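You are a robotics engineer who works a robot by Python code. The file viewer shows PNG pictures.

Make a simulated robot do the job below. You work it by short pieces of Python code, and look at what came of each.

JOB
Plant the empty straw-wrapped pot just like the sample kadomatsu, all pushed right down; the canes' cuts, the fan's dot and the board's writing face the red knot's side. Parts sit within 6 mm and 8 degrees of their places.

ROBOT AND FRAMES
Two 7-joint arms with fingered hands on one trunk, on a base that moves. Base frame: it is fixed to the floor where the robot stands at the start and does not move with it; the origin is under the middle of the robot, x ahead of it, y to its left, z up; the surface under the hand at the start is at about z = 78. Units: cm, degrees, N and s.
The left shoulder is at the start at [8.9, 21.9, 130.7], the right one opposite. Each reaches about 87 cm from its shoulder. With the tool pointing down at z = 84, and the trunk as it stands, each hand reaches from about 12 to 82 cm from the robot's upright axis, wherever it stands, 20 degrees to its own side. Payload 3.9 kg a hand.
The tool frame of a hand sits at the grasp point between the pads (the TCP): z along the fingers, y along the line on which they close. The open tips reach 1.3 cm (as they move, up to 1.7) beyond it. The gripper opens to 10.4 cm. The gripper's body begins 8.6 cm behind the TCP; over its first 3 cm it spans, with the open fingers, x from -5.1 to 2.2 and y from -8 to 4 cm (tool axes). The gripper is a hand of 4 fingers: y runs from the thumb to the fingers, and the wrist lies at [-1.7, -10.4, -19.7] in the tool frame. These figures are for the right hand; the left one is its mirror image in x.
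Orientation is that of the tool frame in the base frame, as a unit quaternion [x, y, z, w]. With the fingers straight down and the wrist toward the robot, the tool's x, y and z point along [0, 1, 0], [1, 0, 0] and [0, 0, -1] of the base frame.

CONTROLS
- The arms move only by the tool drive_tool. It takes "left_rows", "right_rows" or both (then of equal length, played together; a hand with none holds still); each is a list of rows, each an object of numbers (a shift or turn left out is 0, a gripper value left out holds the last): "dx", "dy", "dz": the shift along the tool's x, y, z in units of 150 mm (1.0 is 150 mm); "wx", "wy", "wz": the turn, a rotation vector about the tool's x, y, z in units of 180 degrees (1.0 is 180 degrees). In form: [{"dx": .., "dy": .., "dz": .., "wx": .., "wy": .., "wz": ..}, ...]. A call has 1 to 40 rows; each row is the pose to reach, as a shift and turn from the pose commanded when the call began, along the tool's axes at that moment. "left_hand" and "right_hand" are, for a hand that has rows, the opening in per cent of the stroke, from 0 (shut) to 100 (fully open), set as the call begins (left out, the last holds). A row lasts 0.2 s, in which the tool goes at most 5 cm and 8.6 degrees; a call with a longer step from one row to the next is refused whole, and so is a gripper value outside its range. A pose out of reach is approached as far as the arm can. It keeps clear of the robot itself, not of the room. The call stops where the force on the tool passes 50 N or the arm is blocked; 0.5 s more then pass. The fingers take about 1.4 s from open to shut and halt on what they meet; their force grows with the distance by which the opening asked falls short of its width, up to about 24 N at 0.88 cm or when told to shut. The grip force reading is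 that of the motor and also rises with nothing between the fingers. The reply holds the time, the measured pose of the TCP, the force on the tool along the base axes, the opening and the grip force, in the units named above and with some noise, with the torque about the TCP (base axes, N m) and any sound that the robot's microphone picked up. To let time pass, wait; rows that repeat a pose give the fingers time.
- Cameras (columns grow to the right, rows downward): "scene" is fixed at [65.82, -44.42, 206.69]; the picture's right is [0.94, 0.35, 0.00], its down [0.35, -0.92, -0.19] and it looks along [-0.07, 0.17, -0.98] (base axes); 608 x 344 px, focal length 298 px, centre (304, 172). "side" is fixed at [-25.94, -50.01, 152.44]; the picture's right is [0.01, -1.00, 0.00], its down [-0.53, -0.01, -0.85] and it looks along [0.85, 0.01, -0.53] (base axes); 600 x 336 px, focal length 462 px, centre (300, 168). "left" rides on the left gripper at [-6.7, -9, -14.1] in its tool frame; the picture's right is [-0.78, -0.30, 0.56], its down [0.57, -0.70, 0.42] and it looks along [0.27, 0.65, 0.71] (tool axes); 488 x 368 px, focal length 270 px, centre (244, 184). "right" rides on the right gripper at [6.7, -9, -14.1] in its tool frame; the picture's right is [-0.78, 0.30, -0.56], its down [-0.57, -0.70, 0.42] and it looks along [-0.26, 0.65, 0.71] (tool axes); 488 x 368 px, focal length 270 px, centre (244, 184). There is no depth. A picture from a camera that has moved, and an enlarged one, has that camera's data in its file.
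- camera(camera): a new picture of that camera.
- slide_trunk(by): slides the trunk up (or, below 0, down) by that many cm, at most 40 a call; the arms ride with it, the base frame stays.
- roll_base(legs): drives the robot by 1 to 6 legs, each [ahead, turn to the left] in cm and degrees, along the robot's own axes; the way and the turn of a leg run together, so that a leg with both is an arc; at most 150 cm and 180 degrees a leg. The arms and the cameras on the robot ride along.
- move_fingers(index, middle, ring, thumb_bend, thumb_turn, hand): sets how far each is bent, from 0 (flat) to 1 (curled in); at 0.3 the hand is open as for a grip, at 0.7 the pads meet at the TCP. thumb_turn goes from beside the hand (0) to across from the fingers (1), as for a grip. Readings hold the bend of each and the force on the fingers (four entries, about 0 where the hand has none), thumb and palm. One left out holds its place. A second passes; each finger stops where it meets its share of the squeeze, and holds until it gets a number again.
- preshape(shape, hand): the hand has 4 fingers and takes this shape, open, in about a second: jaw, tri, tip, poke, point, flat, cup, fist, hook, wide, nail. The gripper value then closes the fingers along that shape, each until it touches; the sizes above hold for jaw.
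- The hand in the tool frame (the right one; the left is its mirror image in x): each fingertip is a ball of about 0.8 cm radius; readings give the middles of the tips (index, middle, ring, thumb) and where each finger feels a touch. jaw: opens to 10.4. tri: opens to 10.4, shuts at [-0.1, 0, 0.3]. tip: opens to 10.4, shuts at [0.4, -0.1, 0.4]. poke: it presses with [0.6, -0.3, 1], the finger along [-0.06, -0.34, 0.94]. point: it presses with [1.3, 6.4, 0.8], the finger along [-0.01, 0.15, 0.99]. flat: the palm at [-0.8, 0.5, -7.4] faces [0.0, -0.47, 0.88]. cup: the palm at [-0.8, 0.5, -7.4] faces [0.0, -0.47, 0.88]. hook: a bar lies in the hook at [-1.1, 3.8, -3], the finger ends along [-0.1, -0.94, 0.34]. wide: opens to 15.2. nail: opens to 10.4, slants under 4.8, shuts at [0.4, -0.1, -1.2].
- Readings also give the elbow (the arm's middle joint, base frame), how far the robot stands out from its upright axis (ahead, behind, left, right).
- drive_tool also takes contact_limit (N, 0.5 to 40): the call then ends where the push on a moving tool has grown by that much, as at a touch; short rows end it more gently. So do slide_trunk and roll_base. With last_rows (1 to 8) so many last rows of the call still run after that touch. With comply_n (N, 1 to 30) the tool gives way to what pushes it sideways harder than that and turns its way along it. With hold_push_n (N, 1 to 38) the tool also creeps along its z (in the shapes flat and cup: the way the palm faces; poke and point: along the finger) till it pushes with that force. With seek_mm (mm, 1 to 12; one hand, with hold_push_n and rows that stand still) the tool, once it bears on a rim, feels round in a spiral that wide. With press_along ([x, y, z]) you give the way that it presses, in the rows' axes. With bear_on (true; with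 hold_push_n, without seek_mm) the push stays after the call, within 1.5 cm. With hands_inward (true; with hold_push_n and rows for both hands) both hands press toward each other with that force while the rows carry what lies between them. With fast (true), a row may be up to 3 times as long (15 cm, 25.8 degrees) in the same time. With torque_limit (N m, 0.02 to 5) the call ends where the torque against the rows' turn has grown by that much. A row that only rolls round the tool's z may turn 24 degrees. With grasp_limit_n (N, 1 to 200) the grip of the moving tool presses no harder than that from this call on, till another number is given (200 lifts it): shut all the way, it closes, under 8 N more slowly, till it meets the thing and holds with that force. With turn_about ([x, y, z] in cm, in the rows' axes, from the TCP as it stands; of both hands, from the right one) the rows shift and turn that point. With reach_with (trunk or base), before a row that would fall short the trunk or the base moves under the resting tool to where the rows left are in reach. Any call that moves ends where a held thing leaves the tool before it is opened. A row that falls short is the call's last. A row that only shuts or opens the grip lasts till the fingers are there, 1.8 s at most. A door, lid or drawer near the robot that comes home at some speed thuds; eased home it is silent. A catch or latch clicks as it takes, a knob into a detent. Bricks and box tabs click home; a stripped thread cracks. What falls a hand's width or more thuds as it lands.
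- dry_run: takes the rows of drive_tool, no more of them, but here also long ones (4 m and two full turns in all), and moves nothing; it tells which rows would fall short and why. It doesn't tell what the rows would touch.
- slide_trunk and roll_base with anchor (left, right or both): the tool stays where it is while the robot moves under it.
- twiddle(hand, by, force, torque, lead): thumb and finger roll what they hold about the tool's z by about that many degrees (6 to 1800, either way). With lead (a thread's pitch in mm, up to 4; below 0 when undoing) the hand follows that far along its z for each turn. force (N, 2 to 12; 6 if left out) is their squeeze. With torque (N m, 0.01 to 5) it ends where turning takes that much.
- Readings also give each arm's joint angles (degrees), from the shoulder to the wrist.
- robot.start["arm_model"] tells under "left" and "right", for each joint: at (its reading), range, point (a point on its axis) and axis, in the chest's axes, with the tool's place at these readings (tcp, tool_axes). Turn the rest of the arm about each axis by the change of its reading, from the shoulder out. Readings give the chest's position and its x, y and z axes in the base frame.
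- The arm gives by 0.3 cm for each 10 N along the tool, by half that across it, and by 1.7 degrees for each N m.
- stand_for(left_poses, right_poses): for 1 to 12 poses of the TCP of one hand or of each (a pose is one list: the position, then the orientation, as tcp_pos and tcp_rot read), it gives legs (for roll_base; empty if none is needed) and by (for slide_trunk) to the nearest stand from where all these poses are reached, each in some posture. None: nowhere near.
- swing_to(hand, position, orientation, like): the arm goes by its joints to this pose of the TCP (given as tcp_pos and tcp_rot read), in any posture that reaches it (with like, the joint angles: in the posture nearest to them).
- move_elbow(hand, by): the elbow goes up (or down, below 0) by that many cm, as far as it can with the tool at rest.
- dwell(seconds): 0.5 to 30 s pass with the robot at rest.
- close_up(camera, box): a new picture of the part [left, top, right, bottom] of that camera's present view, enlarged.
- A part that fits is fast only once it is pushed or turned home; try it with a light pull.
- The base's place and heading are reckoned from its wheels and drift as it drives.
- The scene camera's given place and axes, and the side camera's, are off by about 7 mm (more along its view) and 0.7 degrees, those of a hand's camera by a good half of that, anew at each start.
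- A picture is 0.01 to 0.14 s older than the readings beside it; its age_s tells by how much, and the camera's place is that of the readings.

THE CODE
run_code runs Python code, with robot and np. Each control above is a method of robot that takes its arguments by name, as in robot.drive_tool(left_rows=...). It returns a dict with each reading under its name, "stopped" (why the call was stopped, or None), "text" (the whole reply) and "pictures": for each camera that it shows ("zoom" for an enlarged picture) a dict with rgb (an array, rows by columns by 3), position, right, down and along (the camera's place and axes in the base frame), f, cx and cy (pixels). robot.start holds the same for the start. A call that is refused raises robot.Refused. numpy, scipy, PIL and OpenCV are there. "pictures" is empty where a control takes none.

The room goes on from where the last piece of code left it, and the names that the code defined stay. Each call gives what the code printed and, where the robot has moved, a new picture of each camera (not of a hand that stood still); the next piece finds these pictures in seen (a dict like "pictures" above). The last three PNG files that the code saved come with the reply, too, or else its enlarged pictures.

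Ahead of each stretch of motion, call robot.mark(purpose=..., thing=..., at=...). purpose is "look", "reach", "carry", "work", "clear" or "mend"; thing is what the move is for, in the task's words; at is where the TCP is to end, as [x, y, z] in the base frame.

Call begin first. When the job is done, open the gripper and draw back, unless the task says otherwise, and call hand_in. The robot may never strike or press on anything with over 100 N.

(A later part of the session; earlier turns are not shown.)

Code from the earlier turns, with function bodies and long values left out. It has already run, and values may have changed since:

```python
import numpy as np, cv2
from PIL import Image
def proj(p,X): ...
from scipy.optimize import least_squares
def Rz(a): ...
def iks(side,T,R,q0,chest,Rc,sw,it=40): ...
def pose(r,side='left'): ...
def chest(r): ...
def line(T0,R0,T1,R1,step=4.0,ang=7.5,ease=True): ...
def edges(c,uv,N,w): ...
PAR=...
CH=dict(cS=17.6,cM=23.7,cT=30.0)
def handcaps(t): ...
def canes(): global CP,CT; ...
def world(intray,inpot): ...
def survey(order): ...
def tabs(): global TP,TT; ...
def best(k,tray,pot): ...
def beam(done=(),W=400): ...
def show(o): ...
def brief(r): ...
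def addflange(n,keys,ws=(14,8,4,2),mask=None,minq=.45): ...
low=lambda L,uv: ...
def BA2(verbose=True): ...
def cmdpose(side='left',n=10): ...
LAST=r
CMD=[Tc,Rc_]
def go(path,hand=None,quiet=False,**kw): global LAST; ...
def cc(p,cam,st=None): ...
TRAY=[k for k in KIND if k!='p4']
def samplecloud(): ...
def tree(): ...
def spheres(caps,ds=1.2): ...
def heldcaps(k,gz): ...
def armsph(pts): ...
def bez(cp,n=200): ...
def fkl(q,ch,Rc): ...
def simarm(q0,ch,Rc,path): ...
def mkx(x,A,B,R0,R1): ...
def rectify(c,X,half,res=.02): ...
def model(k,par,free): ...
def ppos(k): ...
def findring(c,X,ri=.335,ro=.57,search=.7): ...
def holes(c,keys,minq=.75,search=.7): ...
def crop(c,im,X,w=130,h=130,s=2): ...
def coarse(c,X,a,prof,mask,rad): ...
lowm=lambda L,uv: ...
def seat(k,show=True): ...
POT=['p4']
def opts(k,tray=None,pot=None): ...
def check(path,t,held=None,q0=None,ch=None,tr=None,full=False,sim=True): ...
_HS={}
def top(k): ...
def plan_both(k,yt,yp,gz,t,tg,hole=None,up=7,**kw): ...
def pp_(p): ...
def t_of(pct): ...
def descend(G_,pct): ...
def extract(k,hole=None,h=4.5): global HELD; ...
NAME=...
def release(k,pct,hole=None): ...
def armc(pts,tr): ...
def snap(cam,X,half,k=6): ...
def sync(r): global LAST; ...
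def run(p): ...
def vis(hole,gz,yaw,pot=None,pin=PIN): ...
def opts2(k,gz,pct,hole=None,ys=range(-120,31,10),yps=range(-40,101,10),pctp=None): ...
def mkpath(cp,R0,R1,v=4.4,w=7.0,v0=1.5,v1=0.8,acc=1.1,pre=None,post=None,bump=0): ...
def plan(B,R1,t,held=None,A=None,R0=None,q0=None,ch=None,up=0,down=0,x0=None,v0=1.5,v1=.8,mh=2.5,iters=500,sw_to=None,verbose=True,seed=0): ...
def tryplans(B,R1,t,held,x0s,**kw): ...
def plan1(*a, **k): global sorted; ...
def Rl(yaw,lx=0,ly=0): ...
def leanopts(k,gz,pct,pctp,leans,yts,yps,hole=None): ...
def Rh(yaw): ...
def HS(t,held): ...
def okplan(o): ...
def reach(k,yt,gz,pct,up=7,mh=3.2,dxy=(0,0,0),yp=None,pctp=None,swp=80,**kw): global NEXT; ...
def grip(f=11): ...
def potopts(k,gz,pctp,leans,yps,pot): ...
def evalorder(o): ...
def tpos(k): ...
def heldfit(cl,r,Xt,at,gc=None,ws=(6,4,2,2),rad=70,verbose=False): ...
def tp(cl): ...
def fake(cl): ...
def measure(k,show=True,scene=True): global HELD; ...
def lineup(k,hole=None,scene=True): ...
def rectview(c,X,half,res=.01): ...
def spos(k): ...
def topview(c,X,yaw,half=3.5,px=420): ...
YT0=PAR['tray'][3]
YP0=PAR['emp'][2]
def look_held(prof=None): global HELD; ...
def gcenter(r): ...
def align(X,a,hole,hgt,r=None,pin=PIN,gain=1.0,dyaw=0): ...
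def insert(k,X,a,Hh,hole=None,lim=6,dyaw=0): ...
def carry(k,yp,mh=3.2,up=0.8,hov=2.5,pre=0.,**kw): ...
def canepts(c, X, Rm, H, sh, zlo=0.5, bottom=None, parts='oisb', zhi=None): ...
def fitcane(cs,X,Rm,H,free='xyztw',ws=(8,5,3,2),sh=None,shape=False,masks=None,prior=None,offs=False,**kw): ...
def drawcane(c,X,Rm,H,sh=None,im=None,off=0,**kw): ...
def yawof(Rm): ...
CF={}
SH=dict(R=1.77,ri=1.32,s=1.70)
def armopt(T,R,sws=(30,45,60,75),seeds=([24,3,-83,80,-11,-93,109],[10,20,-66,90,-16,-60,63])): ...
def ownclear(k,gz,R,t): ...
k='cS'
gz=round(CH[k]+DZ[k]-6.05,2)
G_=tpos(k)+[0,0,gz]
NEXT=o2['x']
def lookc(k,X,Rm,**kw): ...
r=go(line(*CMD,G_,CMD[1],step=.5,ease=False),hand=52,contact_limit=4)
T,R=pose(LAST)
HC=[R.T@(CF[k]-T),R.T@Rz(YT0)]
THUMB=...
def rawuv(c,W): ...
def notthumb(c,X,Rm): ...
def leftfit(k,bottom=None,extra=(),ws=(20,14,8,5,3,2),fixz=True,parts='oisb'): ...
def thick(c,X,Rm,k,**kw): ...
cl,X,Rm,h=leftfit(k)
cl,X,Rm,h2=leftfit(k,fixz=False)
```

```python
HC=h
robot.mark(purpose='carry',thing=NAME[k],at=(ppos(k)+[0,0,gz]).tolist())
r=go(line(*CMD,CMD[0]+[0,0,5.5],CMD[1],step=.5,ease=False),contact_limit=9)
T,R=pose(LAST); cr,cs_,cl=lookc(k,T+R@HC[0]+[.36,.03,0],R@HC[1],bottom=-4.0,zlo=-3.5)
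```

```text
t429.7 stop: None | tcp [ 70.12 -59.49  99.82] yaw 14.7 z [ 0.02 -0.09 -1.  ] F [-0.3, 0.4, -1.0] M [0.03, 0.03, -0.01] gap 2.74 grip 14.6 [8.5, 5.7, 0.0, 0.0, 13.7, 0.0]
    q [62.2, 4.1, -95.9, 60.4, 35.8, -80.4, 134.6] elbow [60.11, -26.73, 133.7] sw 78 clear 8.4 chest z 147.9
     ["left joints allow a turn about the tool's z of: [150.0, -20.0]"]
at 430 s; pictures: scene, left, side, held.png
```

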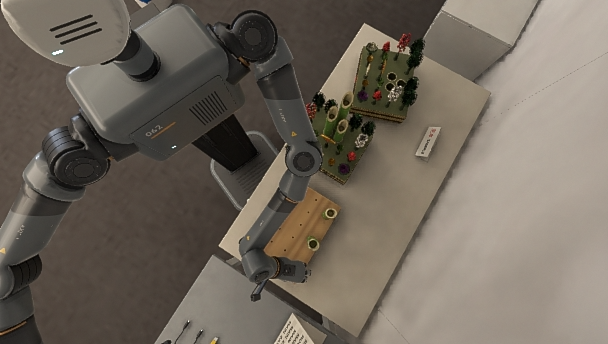

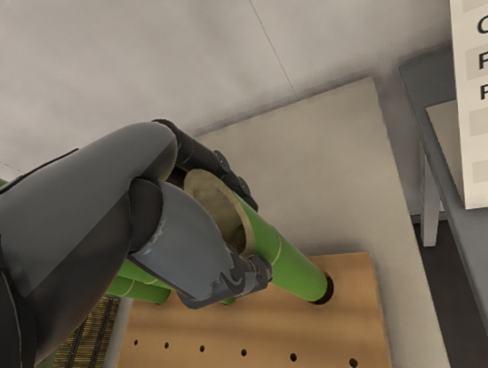

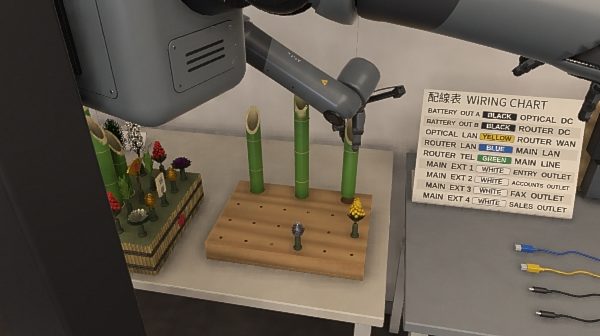

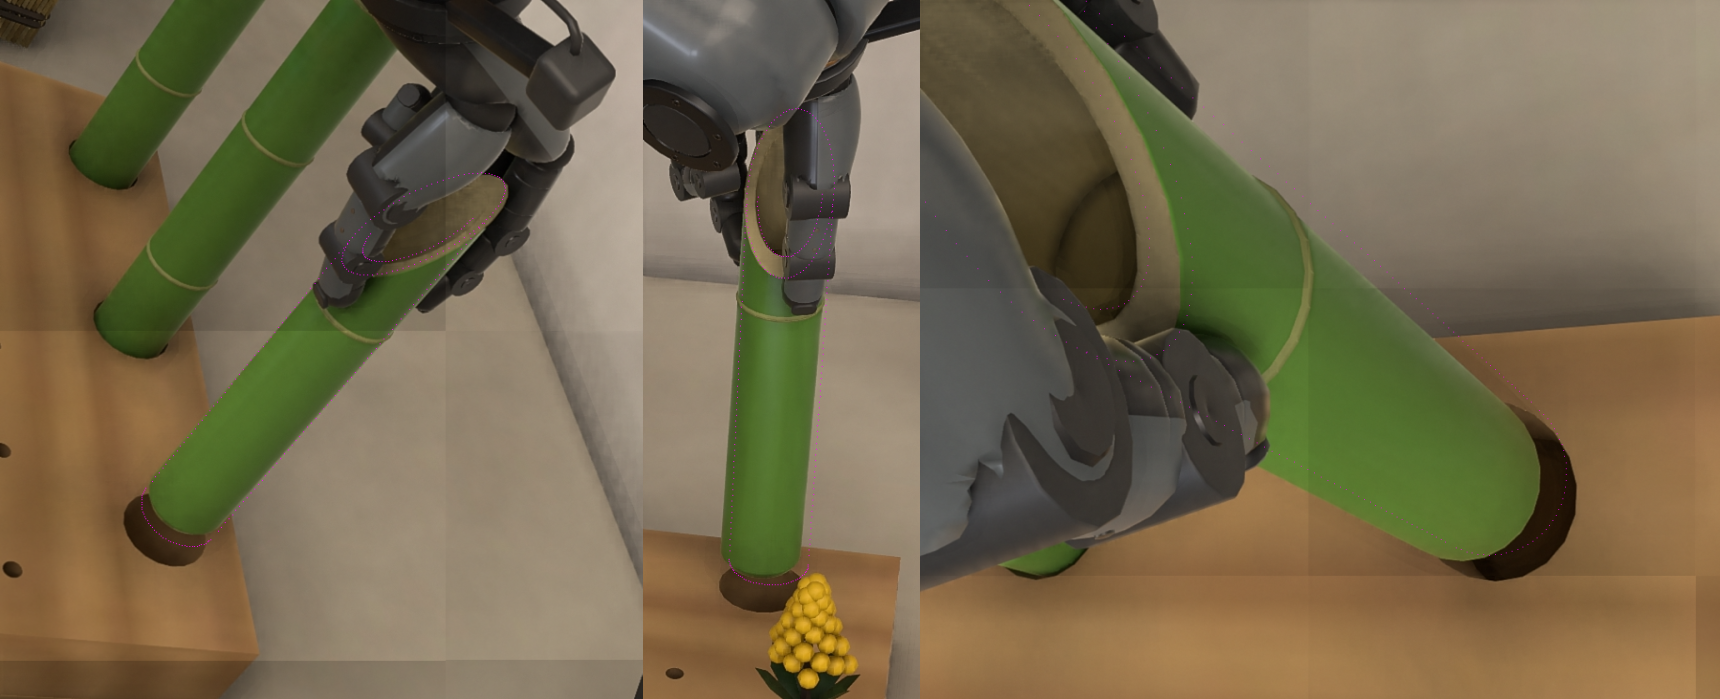

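```python
TRAY.remove(k)
cl,X,Rm,h=leftfit(k,parts='ois'); HC=h
T,R=pose(LAST); Xb=X-Rm[:,2]*3.4
cr=snap('right',[Xb],28); cs_=snap('side',[Xb],22)
X2,Rm2,_,q,_=fitcane([cs_],X+[.36,.03,0],Rm,CH[k],free='y',parts='s',zlo=-2.5,zhi=2,ws=(8,5,3))
ims=[]
for c,XX in((cs_,X2),(cl,X)):
    im=c['rgb'].copy()
    for b,col in((-3.0,(255,0,255)),(-3.5,(0,255,255))):
        for u,v in canepts(c,XX,Rm,CH[k],SH,bottom=b,parts='b')[1]: im[int(v),int(u)]=col
    ims.append(crop(c,im,XX-Rm[:,2]*3.4,130,130,2.5))
ims.append(crop(cr,cr['rgb'],Xb+[.5,0,0],130,130,2.5))
Image.fromarray(np.hstack(ims)).save('crop.png')
```

```text
left fit: origin [ 1.18 -0.21 11.52] at grip [ 0.03 -0.22] tilt [-0.01 -0.63] yaw -9.6 q [0.8]
at 430 s; pictures: crop.png
```

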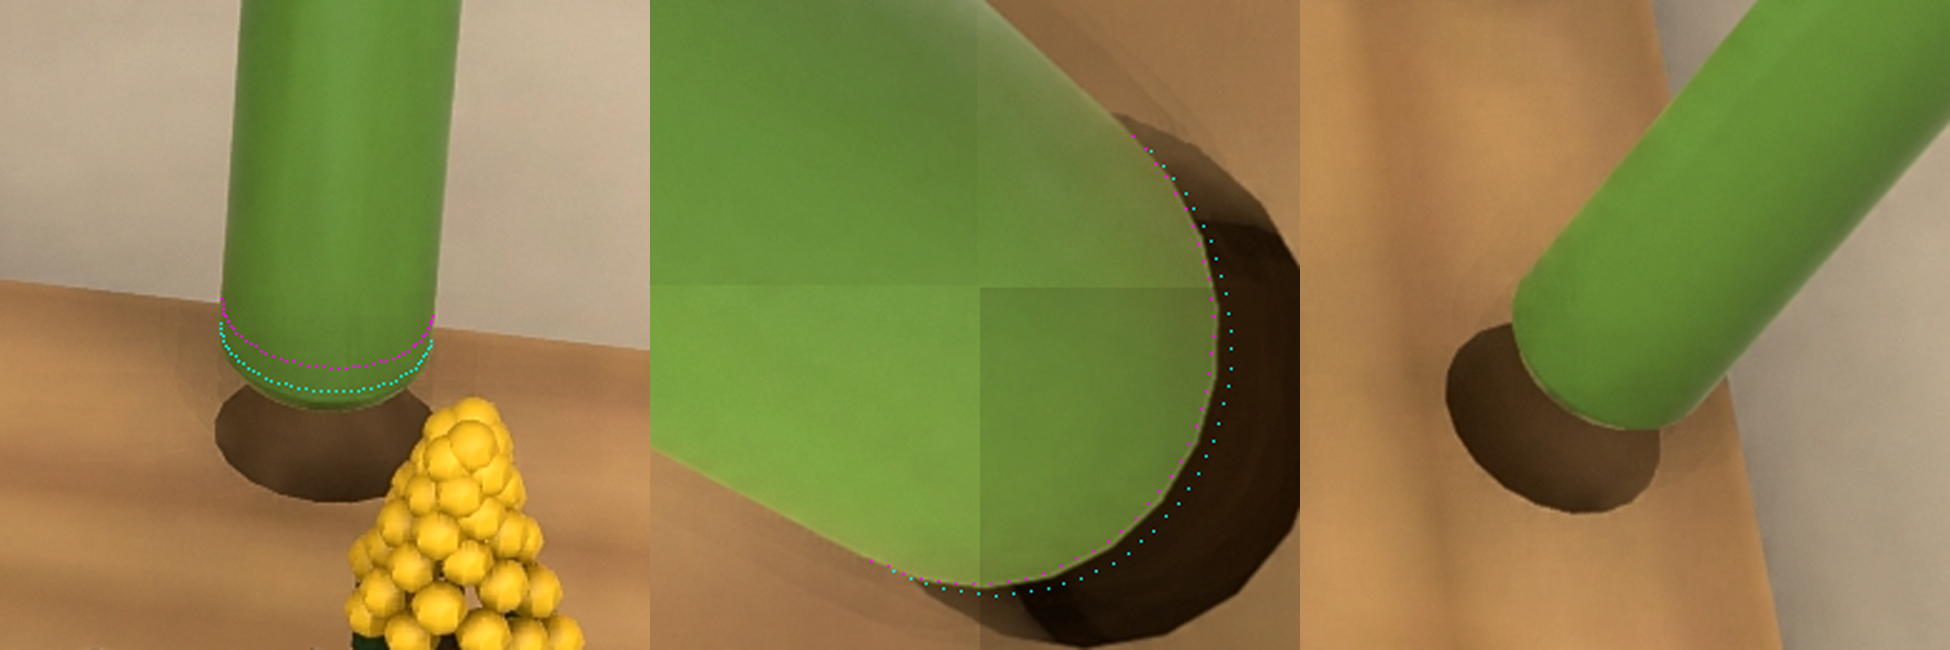

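```python
PINC=4.3; _HS.clear(); BOT=-3.15
def carryc(k,hov=2.2,**kw):
    R1=Rz(YP0)@HC[1].T; B=ppos(k)+[.1,0,0]-R1@HC[0]; g=round(float(B[2]-ppos(k)[2]),1)
    p,o=plan(B,R1,2.7,(k,g),up=.8,down=PINC+hov,mh=3.2,v0=1.2,x0=NEXT,**kw); pp_(p); print(o['hand'].round(1))
    assert okplan(o),'plan poor'
    run(p)
def fitring(c,X0,occ=None,ws=(10,6,3,2),radii=(1.86,2.09)):
    X=np.array(X0,float); th=np.linspace(0,2*np.pi,120,endpoint=False); U=np.c_[np.cos(th),np.sin(th),0*th]
    for w in ws:
        L=np.vstack([U*r for r in radii]); D=np.vstack([np.c_[-U[:,1],U[:,0],0*th]]*len(radii)); W=X+L; ok=np.ones(len(L),bool) if occ is None else ~occ(W)
        L,D=L[ok],D[ok]; uv=proj(c,X+L); t=proj(c,X+L+.01*D)-uv; t/=np.linalg.norm(t,axis=1)[:,None]; N=np.c_[t[:,1],-t[:,0]]
        o,g=edges(c,uv,N,w); e=uv+o[:,None]*N; g=np.clip(g/.8,0,1)
        f=lambda v:((proj(c,X+[v[0],v[1],0]+L)-e)*N).sum(1)*g
        s=least_squares(f,[0,0],loss='cauchy',f_scale=max(.7,w/4)); q=float(np.mean((np.abs(f(s.x))<1.2)&(g>.4))); X=X+[*s.x,0]
    return X,q,proj(c,X+L)
def occby(c,cyl):
    def f(W):
        m=np.zeros(len(W),bool)
        for X,a,z0,z1 in cyl:
            s=np.linspace(0,.6,120)[None,:,None]; P=W[:,None]+s*(c['position']-W)[:,None]-X; z=P@a; rr=np.linalg.norm(P-z[...,None]*a,axis=-1)
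            m|=((rr<1.77+.1)&(z>z0)&(z<z1)).any(1)
        return m
    return f
def measurec(k):
    global HC
    cl,X,Rm,h=leftfit(k,bottom=BOT,extra=[ppos(k)+[dx,dy,0] for dx in(-2,2) for dy in(-2,2)]); HC=h; a=Rm[:,2]
    oc=occby(cl,[(X,a,BOT-.2,30)]+[(ppos(j),np.array([0,0,1.]),0,CH[j]) for j in POT if j in CH])
    Hh,q,uv=fitring(cl,ppos(k)+[.1,0,0],oc,ws=(5,4,3,2)); im=thick(cl,X,Rm,k,bottom=BOT,zlo=BOT+.6)
    for u,v in uv: cv2.circle(im,(int(u),int(v)),0,(0,255,255),-1)
    print('  ring-model',Hh-ppos(k),'q %.2f n %d'%(q,len(uv)),'foot-hole',X-a*PINC-Hh)
    csn=snap('scene',[X,ppos(k)],18); X2,_,_,q2,_=fitcane([csn],X,Rm,CH[k],free='xy',parts='sb',bottom=BOT,zlo=BOT+.5,zhi=5,ws=(6,4,3,2))
    H2,q3,uv2=fitring(csn,ppos(k),occby(csn,[(X2,a,BOT-.6,30)]+[(ppos(j),np.array([0,0,1.]),0,CH[j]) for j in POT if j in CH]),ws=(3,2,2))
    print('  scene foot-hole',X2-a*PINC-H2,q2,'%.2f'%q3,'ring-model',H2-ppos(k))
    im2=drawcane(csn,X2,Rm,CH[k],parts='sb',bottom=BOT,zlo=BOT+.5,zhi=5)
    for u,v in uv2[::2]: im2[int(v),int(u)]=(0,255,255)
    Image.fromarray(np.hstack([crop(cl,im,X-a*3.5,220,220,1.5),crop(csn,im2,X-a*3,110,110,3)])).save('crop.png')
    return X,Rm,Hh
carryc(k,sw_to=80)
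X,Rm,Hh=measurec(k)
```

```text
plan cost 280.6 n=39 hand 1.2 viol 0.0 arm 8.7 err 0.01 sw 87 sv 0.25 dq 9 margins [ 29. -19. -24.  13.  57.  31.  38.] q [ 141.  166. -171.   77.   25.  -23.   66.] x [  0.   7. 112. -48. 156.  57.  45. 210. -58.]
(71,-59,101) (72,-59,104) (73,-58,106) (74,-56,109) (76,-55,112) (77,-53,116) (78,-50,119) (79,-48,123) (80,-45,126) (81,-43,130) (82,-40,133) (82,-37,136) (82,-34,139) (82,-30,142) (82,-27,144) (82,-23,147) (82,-19,149) (82,-16,151) (81,-12,153) (81,-8,154) (80,-3,155) (80,1,156) (79,5,156) (78,9,155) (77,13,153) (77,17,150) (77,20,147) (76,22,143) (76,24,139) (76,25,135) (77,26,131) (77,26,127) (77,27,122) (78,27,118) (78,27,114) (79,26,110) (79,26,108) (79,26,106) (79,26,105)
[4.1 3.7 4.  3.3 4.  3.6 3.2 3.6 4.7 6.7 7.7 7.7 7.7 7.7 7.7 7.7 7.7 7.7 7.7 7.7 7.7 7.7 7.7 7.7 7.7 7.7 7.7 7.7 7.7 7.7 7.7 7.7 7.3 4.7 3.2 2.9 2.5
 2.3 2.2 2.1 1.4 1.2]
Traceback (most recent call last):
  File "code139", line 38, in <module>
    carryc(k,sw_to=80)
    ~~~~~~^^^^^^^^^^^^
  File "code139", line 5, in carryc
    assert okplan(o),'plan poor'
           ~~~~~~^^^
AssertionError: plan poor
at 430 s; pictures: none, as the robot has not moved
```

```python
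R1=Rz(YP0)@HC[1].T; B=ppos(k)+[.1,0,0]-R1@HC[0]; g=round(float(B[2]-ppos(k)[2]),1)
ch,Rc=chest(LAST)
for sw in (78,70,62,55,45):
    q,e,pts=iks('left',CMD[0],CMD[1],LAST['left_joint angles'],ch,Rc,sw)
    print(sw,q.round(),'elbow',pts[3].round(1))
    p,o=plan1(B,R1,2.7,(k,g),q0=q,up=.8,down=PINC+2.2,mh=3.2,v0=1.2,x0=NEXT,sw_to=80,iters=200)
```

```text
78 [ 62.   4. -96.  60.  36. -81. 134.] elbow [ 60.3 -26.8 133.5]
plan cost 293.7 n=40 hand 1.2 viol 0.0 arm 8.7 err 0.00 sw 91 sv 0.25 dq 9 margins [ 30. -17. -27.   7.  62.  19.  38.] q [ 140.  164. -174.   77.   23.  -21.   71.] x [ -1. 106. 117. -54. 124.  60. -16. 147. -29.]
70 [ 58.   3. -90.  59.  30. -82. 131.] elbow [ 59.5 -26.2 132.1]
plan cost 311.2 n=41 hand 1.2 viol 0.0 arm 8.7 err 0.01 sw 96 sv 0.25 dq 10 margins [ 31. -14. -30.  23.  55.  26.  42.] q [ 139.  161. -177.   76.   20.  -19.   78.] x [  2.  82. 123. -40. 148.  68.  -9. 169. -64.]
62 [ 55.   2. -85.  57.  24. -83. 128.] elbow [ 58.5 -25.8 130.8]
plan cost 55.2 n=35 hand 1.2 viol 0.0 arm 8.7 err 0.11 sw 59 sv 0.32 dq 19 margins [ 22.  27.  63.  19. 105.   4.  44.] q [-32.  33.  27.  85.  26. -39.  42.] x [ 30.  38.  92. -68. 158. 106.  26. 119.  -6.]
55 [ 51.   1. -80.  56.  19. -84. 125.] elbow [ 57.6 -25.5 129.7]
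plan cost 42.1 n=31 hand 1.2 viol 0.0 arm 8.7 err 0.05 sw 67 sv 0.30 dq 17 margins [ 15.  26.  68.  14. 118.   8.  47.] q [-36.  38.  22.  85.  26. -36.  49.] x [ 26.  37.  95. -49. 143.  94.   6. 111.  -7.]
45 [ 47.  -1. -74.  54.  11. -84. 121.] elbow [ 56.  -25.3 128.3]
plan cost 36.1 n=30 hand 1.2 viol 0.0 arm 8.7 err 0.01 sw 73 sv 0.29 dq 11 margins [ 10.  23.  75.  18. 119.  12.  52.] q [-37.  41.  19.  85.  26. -34.  54.] x [ 16.  38. 102. -42. 132.  89.  15. 101.  -2.]
at 430 s; pictures: none, as the robot has not moved
```

```python
NEXT=o['x']
r=robot.move_elbow(hand='left',by=-5.3); sync(r)
carryc(k,sw_to=80)
X,Rm,Hh=measurec(k)
```

```text
t430.8 stop: None | tcp [ 70.1  -59.46  99.81] yaw 15.2 z [ 0.02 -0.08 -1.  ] F [-0.3, 0.5, -1.0] M [0.02, 0.02, 0.0] gap 2.74 grip 14.7 [8.3, 5.5, 0.1, 0.0, 13.5, 0.0]
    q [49.1, -0.3, -76.7, 55.1, 14.6, -84.5, 123.1] elbow [56.58, -25.66, 128.76] sw 50 clear 8.2 chest z 147.9
   cmd [ 70.13 -59.3   99.84] 0.08870580916013182
plan cost 36.6 n=30 hand 1.2 viol 0.0 arm 8.7 err 0.02 sw 72 sv 0.30 dq 14 margins [ 11.  25.  72.  14. 120.  10.  50.] q [-37.  41.  19.  85.  26. -35.  53.] x [ 10.  37.  93. -55. 133.  93.   8. 109.   1.]
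(70,-59,102) (71,-59,104) (72,-58,107) (74,-56,111) (76,-54,113) (78,-51,115) (80,-47,117) (82,-43,118) (83,-40,120) (84,-35,120) (85,-31,121) (85,-27,122) (86,-23,122) (86,-19,123) (86,-15,123) (86,-10,124) (86,-6,124) (86,-2,124) (86,2,125) (85,7,125) (84,11,125) (83,15,124) (82,19,123) (81,22,121) (80,24,117) (80,25,113) (79,26,110) (79,26,108) (79,26,106) (79,26,105)
[4.2 4.2 4.  3.5 3.8 3.4 4.4 6.7 5.9 6.2 7.7 7.7 7.7 7.7 7.7 7.7 7.7 7.7 7.7 7.7 7.6 5.6 4.3 3.  1.8 1.7 2.  2.2 2.2 2.2 2.1 1.4 1.2]
t437.3 stop: None | tcp [ 79.43  26.06 104.73] yaw 34.9 z [ 0.06 -0.09 -0.99] F [0.2, -0.3, -0.9] M [0.01, 0.0, 0.0] gap 2.65 grip 14.9 [8.1, 6.1, 0.1, 0.0, 13.2, 0.0]
    q [-40.2, 38.7, 29.1, 95.6, 30.1, -45.4, 47.4] elbow [35.22, 14.56, 131.2] sw 66 clear 16.0 chest z 147.9
     ["left joints allow a turn about the tool's z of: [30.0, -140.0]"]
  left fit: origin [ 0.85 -0.35 11.52] at grip [-0.03 -0.29] tilt [-0.37  1.45] yaw 11.6 q [0.88]
  ring-model [ 0.13 -0.07  0.  ] q 1.00 n 131 foot-hole [ 0.33 -0.39  2.38]
  scene foot-hole [ 0.34 -0.61  2.38] [0.8] 0.65 ring-model [0.04 0.05 0.  ]
at 437 s; pictures: scene, left, side, crop.png
```

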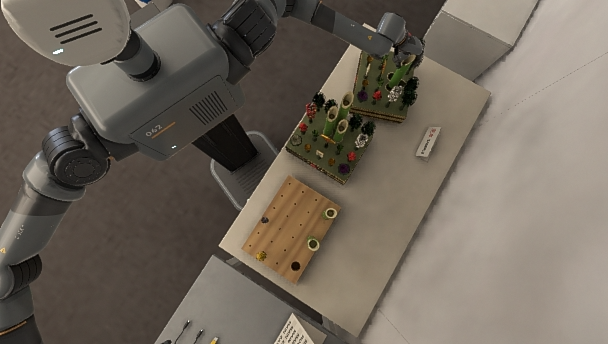

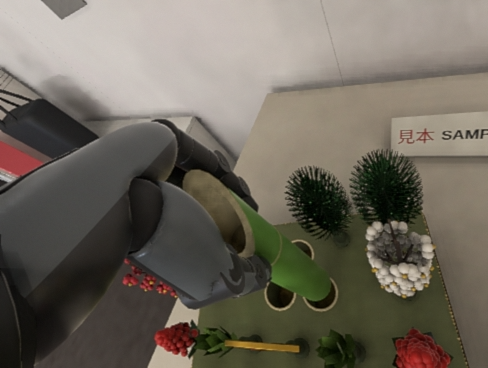

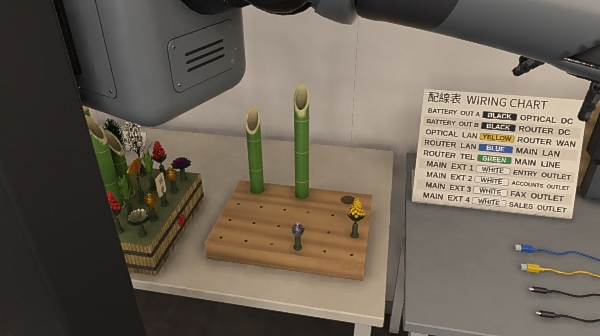

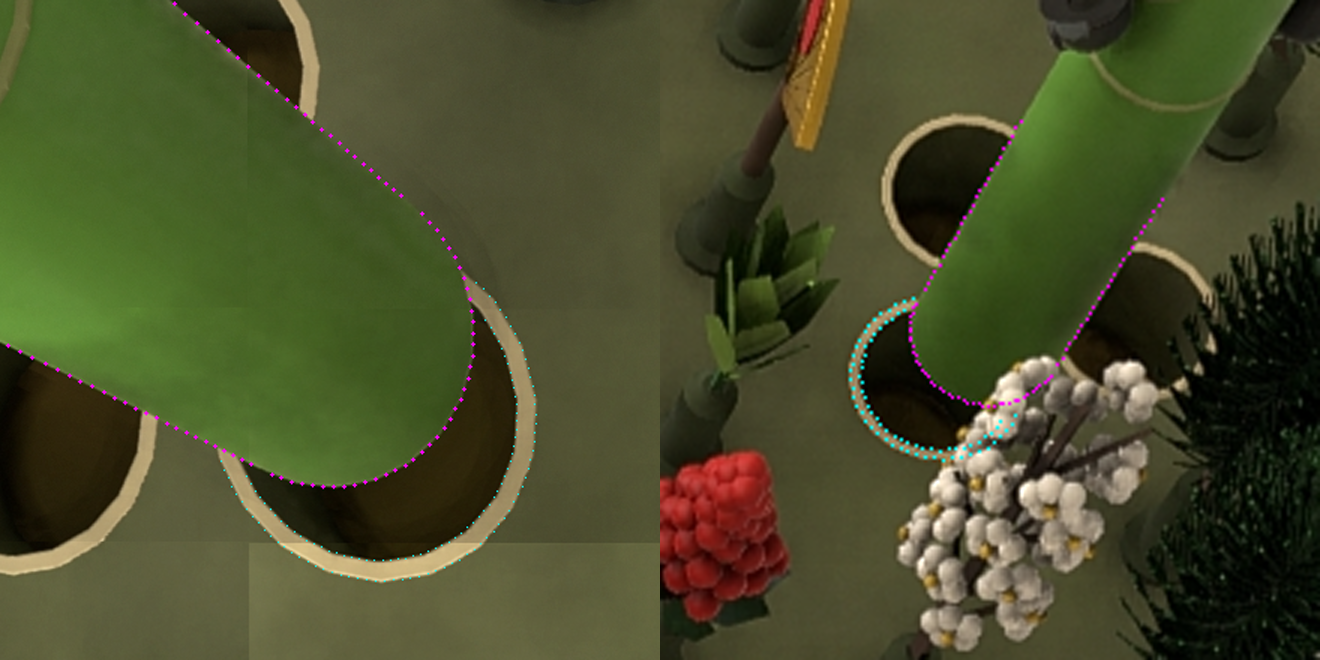

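```python
T1,R1=align(X,Rm[:,2],Hh,.8,pin=PINC,dyaw=YP0-yawof(Rm)); go(line(*CMD,T1,R1,step=1.0,ang=2))
X,Rm,Hh=measurec(k)
```

```text
t438.2 stop: None | tcp [ 79.01  25.78 103.04] yaw 33.3 z [ 0.05 -0.06 -1.  ] F [-0.4, 0.0, 0.4] M [0.0, -0.01, -0.01] gap 2.65 grip 14.5 [8.0, 6.1, 0.0, 0.0, 13.2, 0.0]
    q [-39.6, 37.4, 27.3, 94.2, 27.4, -43.1, 46.5] elbow [35.46, 14.45, 130.43] sw 66 clear 15.1 chest z 147.9
     ["left joints allow a turn about the tool's z of: [30.0, -140.0]"]
  left fit: origin [ 0.82 -0.35 11.52] at grip [-0.03 -0.29] tilt [-0.27  0.07] yaw 9.9 q [0.93]
  ring-model [ 0.05 -0.09  0.  ] q 1.00 n 122 foot-hole [-0.12 -0.2   0.8 ]
  scene foot-hole [-0.13 -0.39  0.8 ] [0.85] 0.68 ring-model [0.04 0.03 0.  ]
at 438 s; pictures: scene, left, side, crop.png
```

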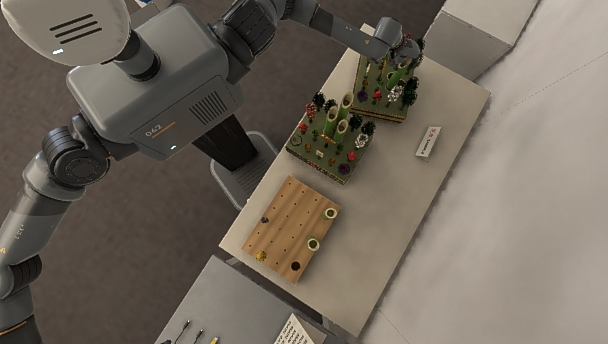

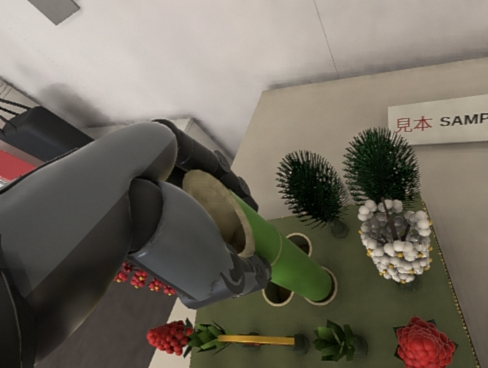

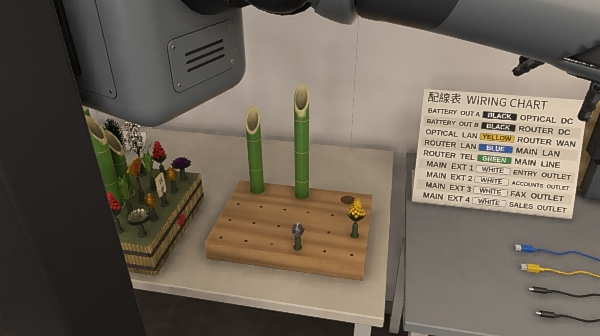

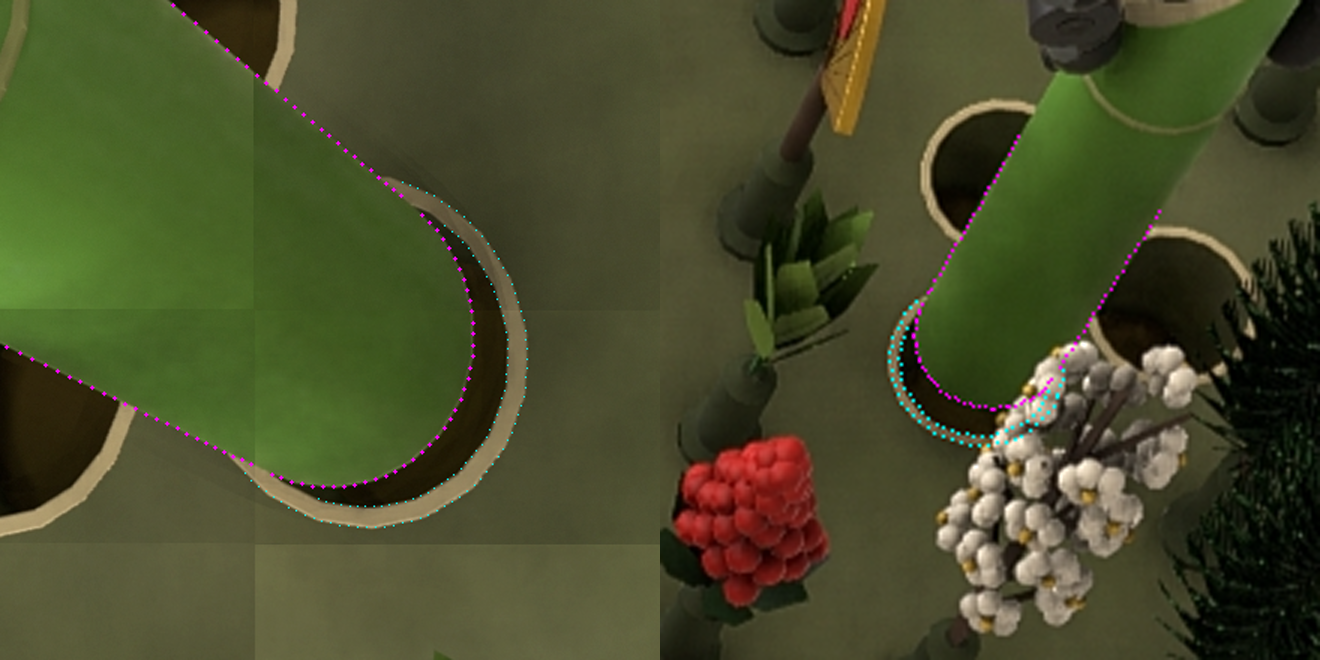

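```python
def insertc(k,X,Rm,Hh,lim=8):
    a=Rm[:,2]; assert np.linalg.norm((X-a*PINC-Hh)[:2])<.45
    robot.mark(purpose='work',thing=NAME[k]+', pushed down into its hole',at=(CMD[0]+ppos(k)-X).tolist())
    T1,R1=align(X,a,Hh,0.3,pin=PINC,gain=0); T2,R2=align(X,a,Hh,-PINC-.7,pin=PINC,gain=0)
    r=go([(T1,R1)]+line(T1,R1,T2,R2,step=.45,ease=False),contact_limit=lim)
    T,R=pose(LAST); h=(T+R@HC[0])[2]-PAR['pot'][0]; print('  origin height by arm %.2f'%h); return h
h=insertc(k,X,Rm,Hh)
cl,X,Rm,h2=leftfit(k,fixz=False); print(X-ppos(k))
Image.fromarray(thick(cl,X,Rm,k)).save('held.png')
```

```text
cmd [ 79.18  26.11 101.88] 0.09
t439.7 stop: stopped in row 5 (left hand): the force on the tool changed by as much as was asked; the commanded pose now lies on the row's line, as far along as the tool got | tcp [ 79.34  26.11 101.98] yaw 33.4 z [ 0.05 -0.06 -1.  ] F [0.4, -0.7, 2.8] M [-0.02, 0.03, 0.01] gap 2.55 grip 15.3 [8.4, 6.0, 0.0, 0.0, 13.8, 0.0]
    q [-38.0, 37.3, 26.6, 91.6, 27.2, -41.8, 45.9] elbow [36.14, 13.9, 130.0] sw 65 clear 14.9 chest z 148.0
     ["left joints allow a turn about the tool's z of: [20.0, -140.0]", "stopped in row 5 (left hand): the force on the tool changed by as much as was asked; the commanded pose now lies on the row's line, as far along as the tool got"]
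  origin height by arm 3.90
  left fit: origin [ 1.12 -0.53 11.67] at grip [-0.01 -0.13] tilt [1.83 0.04] yaw 13.4 q [0.8]
[-0.16  0.17  3.8 ]
at 440 s; pictures: scene, left, side, held.png
```

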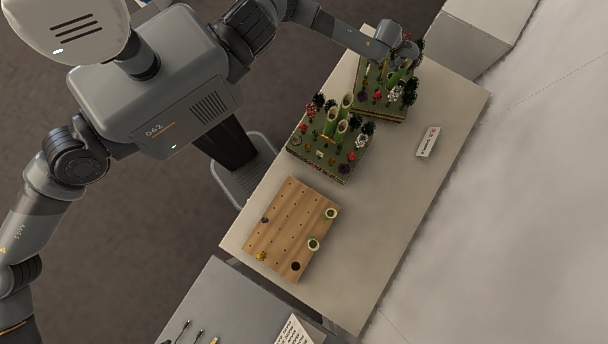

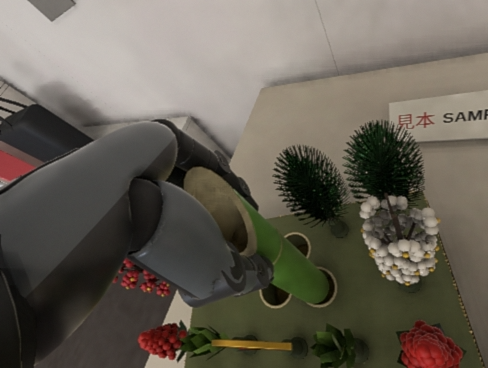

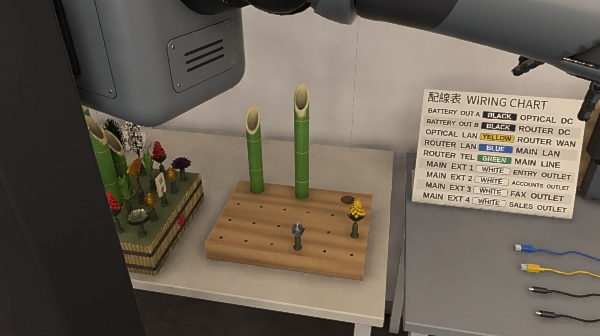

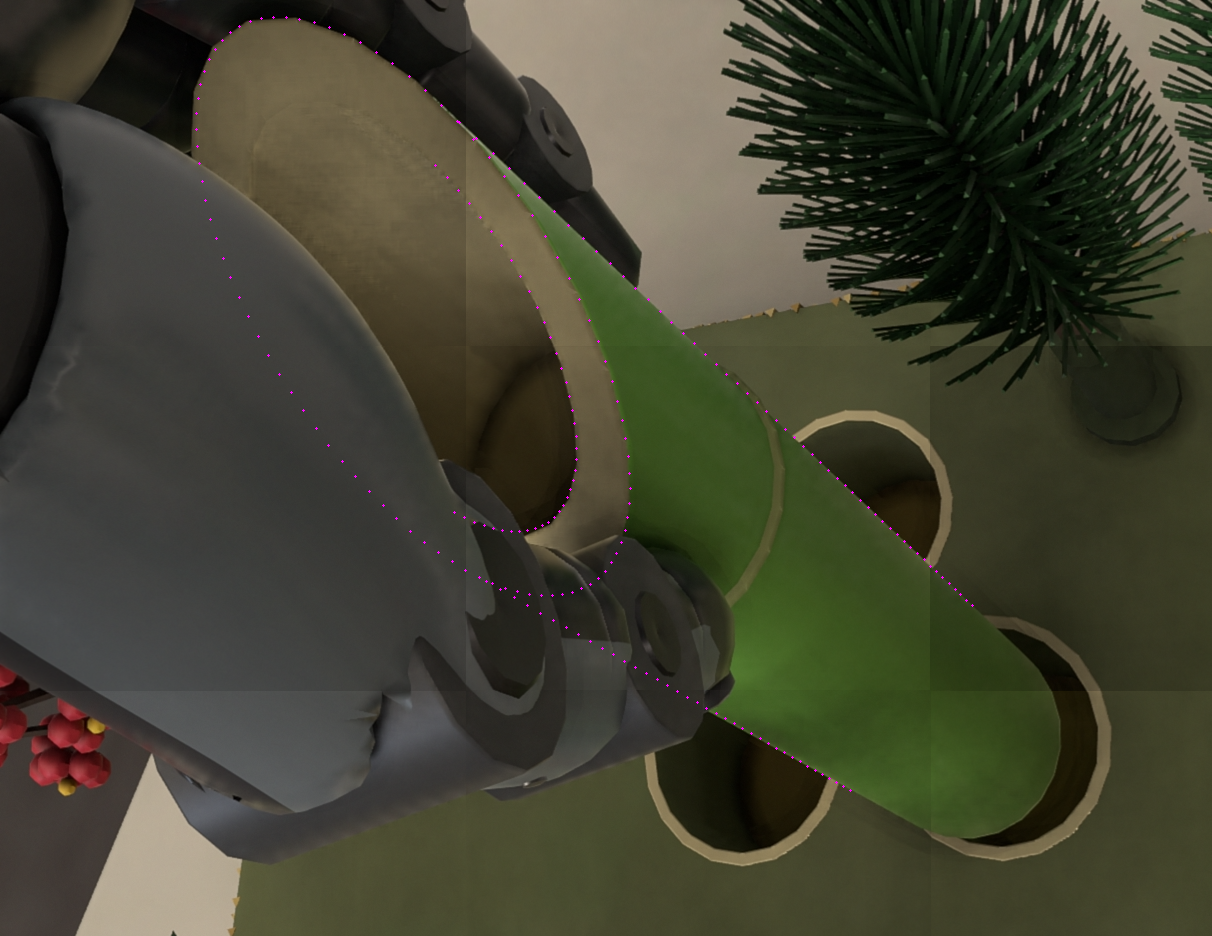

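```python
HC0=[HC[0].copy(),HC[1].copy()]
X,Rm,Hh=measurec(k)
csn=snap('scene',[ppos(k)],14); cl=snap('left',[ppos(k)],32)
Image.fromarray(np.hstack([crop(cl,cl['rgb'],ppos(k),170,170,2),crop(csn,csn['rgb'],ppos(k),68,68,5)])).save('b.png')
```

```text
left fit: origin [ 1.14 -0.44 11.52] at grip [-0.04 -0.24] tilt [ 1.2  -0.79] yaw 12.3 q [0.85]
  ring-model [-0.03 -0.04  0.  ] q 1.00 n 128 foot-hole [-0.17  0.35 -0.35]
  scene foot-hole [-0.2   0.17 -0.35] [0.77] 0.64 ring-model [0.05 0.04 0.  ]
at 440 s; pictures: crop.png, b.png
```

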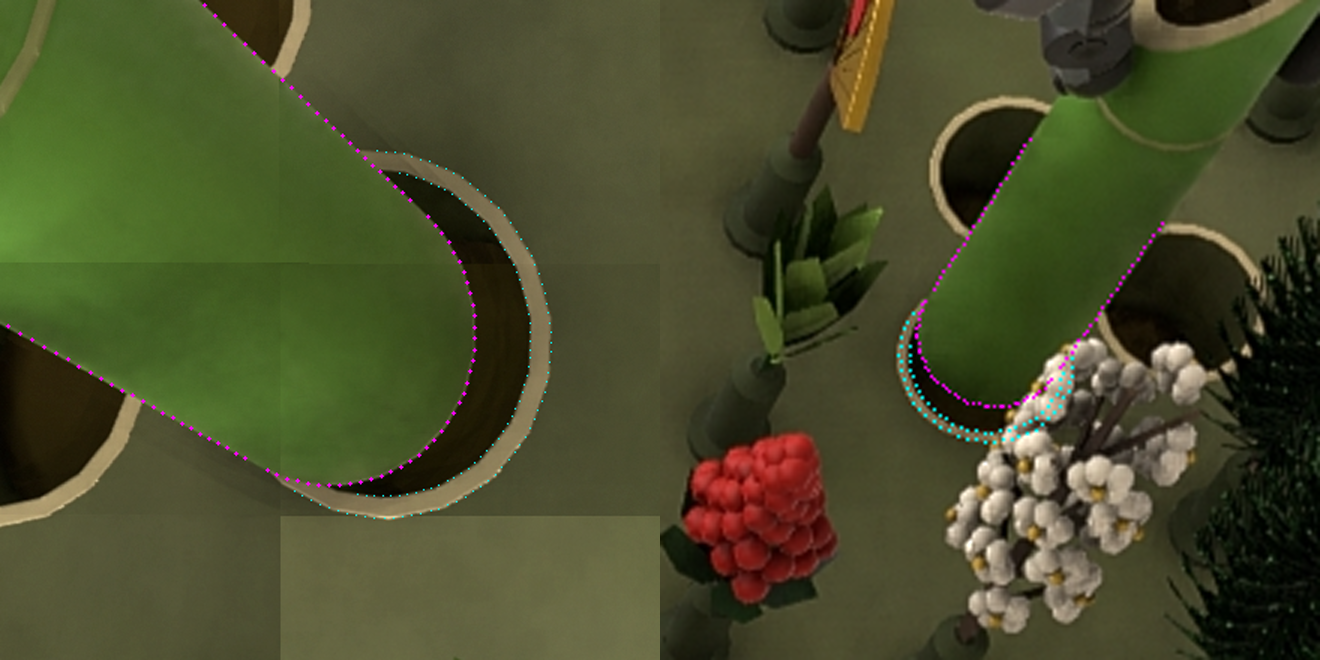

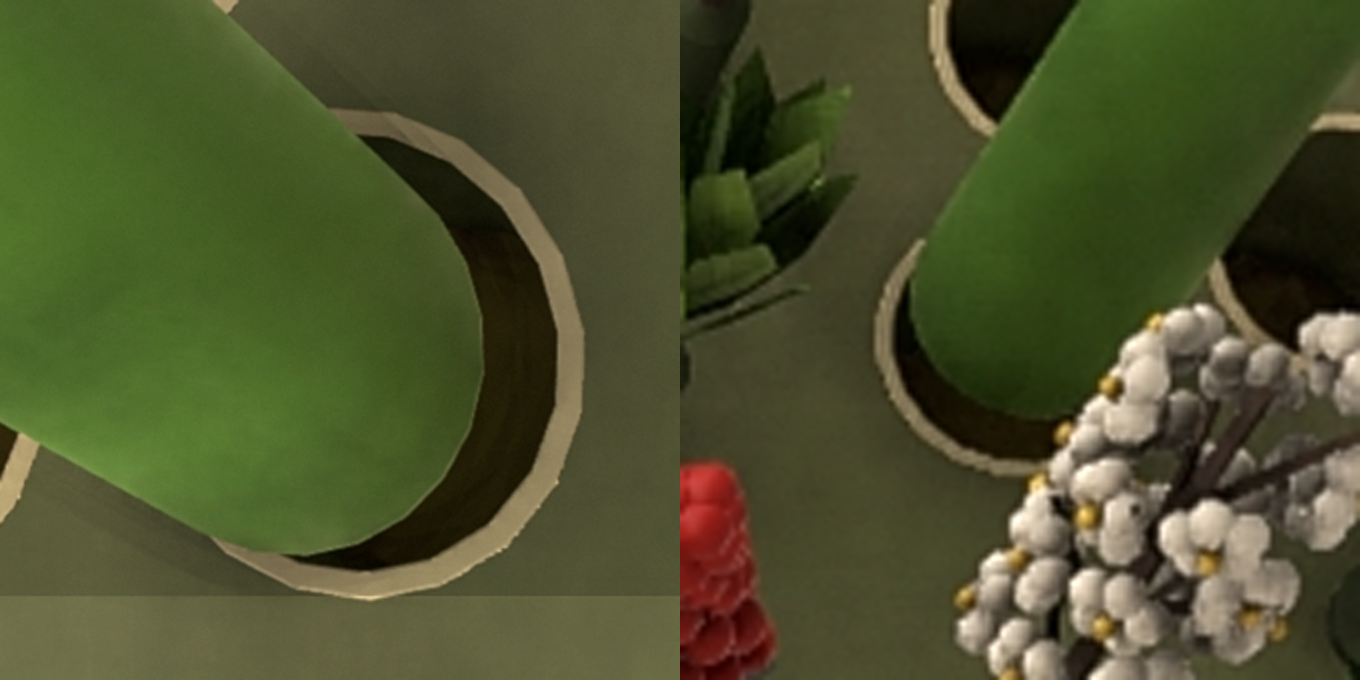

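```python
PINC=4.0; _HS.clear()
robot.mark(purpose='mend',thing=NAME[k]+', caught on the rim of its hole',at=(CMD[0]+[0,0,.35]).tolist())
T1,R1=align(X,Rm[:,2],Hh,.3,pin=PINC,gain=.6,dyaw=-.8)
print(T1-CMD[0])
go([(CMD[0]+[0,0,.3],CMD[1])]+line(CMD[0]+[0,0,.3],CMD[1],T1,R1,step=.2,ang=.5))
X,Rm,Hh=measurec(k)
```

```text
[-0.03 -0.22  0.36]
t440.9 stop: None | tcp [ 79.26  25.94 102.13] yaw 32.8 z [ 0.06 -0.07 -1.  ] F [0.1, -0.2, -1.1] M [0.02, 0.02, 0.01] gap 2.55 grip 15.0 [8.3, 6.5, 0.1, 0.0, 13.6, 0.0]
    q [-38.7, 37.0, 26.9, 92.5, 27.6, -41.2, 45.6] elbow [35.64, 14.2, 130.22] sw 66 clear 15.0 chest z 148.0
     ["left joints allow a turn about the tool's z of: [20.0, -140.0]"]
  left fit: origin [ 1.07 -0.33 11.52] at grip [-0.03 -0.27] tilt [-0.23 -0.67] yaw 11.6 q [0.88]
  ring-model [ 0.16 -0.    0.  ] q 0.38 n 120 foot-hole [-0.2   0.15  0.11]
  scene foot-hole [ 0.02 -0.07  0.11] [0.82] 0.60 ring-model [0.04 0.05 0.  ]
at 441 s; pictures: scene, side, crop.png
```

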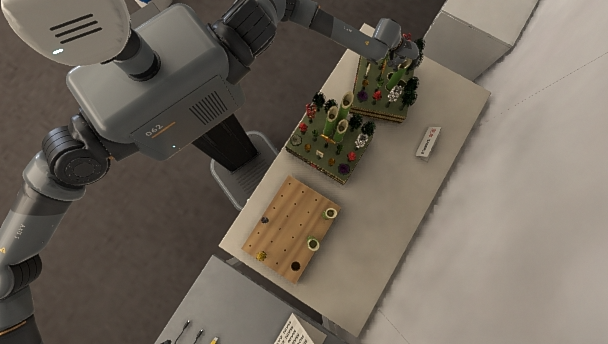

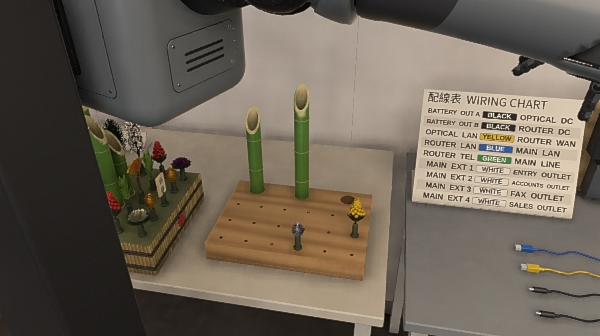

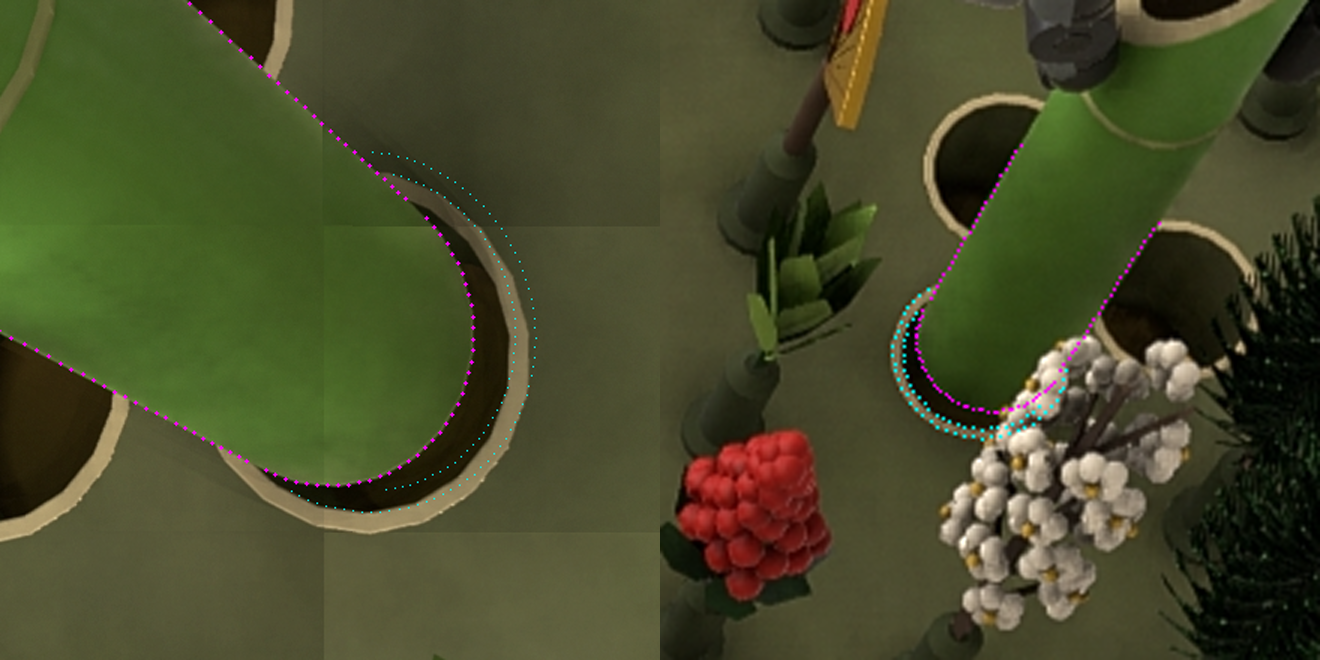

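```python
_fitring=fitring
def fitring(c,X0,occ=None,ws=(5,4,3,2),radii=(1.86,2.09)):
    out=[]
    for dx,dy in [(0,0),(-.2,0),(.2,0),(0,.2),(0,-.2),(-.2,-.2),(.2,.2),(-.2,.2),(.2,-.2)]:
        o=_fitring(c,np.array(X0)+[dx,dy,0],occ,ws,radii); out.append(o)
        if o[1]>.9: break
    return max(out,key=lambda o:o[1])
for i in range(2): X,Rm,Hh=measurec(k)
```

```text
left fit: origin [ 1.07 -0.34 11.51] at grip [-0.04 -0.28] tilt [-0.24 -0.69] yaw 11.4 q [0.92]
  ring-model [-0.07  0.05  0.  ] q 1.00 n 129 foot-hole [0.03 0.09 0.11]
  scene foot-hole [ 0.06 -0.04  0.11] [0.82] 0.86 ring-model [0.01 0.02 0.  ]
  left fit: origin [ 1.07 -0.34 11.51] at grip [-0.04 -0.28] tilt [-0.24 -0.7 ] yaw 11.4 q [0.9]
  ring-model [-0.07  0.05  0.  ] q 1.00 n 129 foot-hole [0.03 0.09 0.12]
  scene foot-hole [ 0.06 -0.05  0.12] [0.82] 0.86 ring-model [0.01 0.02 0.  ]
at 441 s; pictures: crop.png
```

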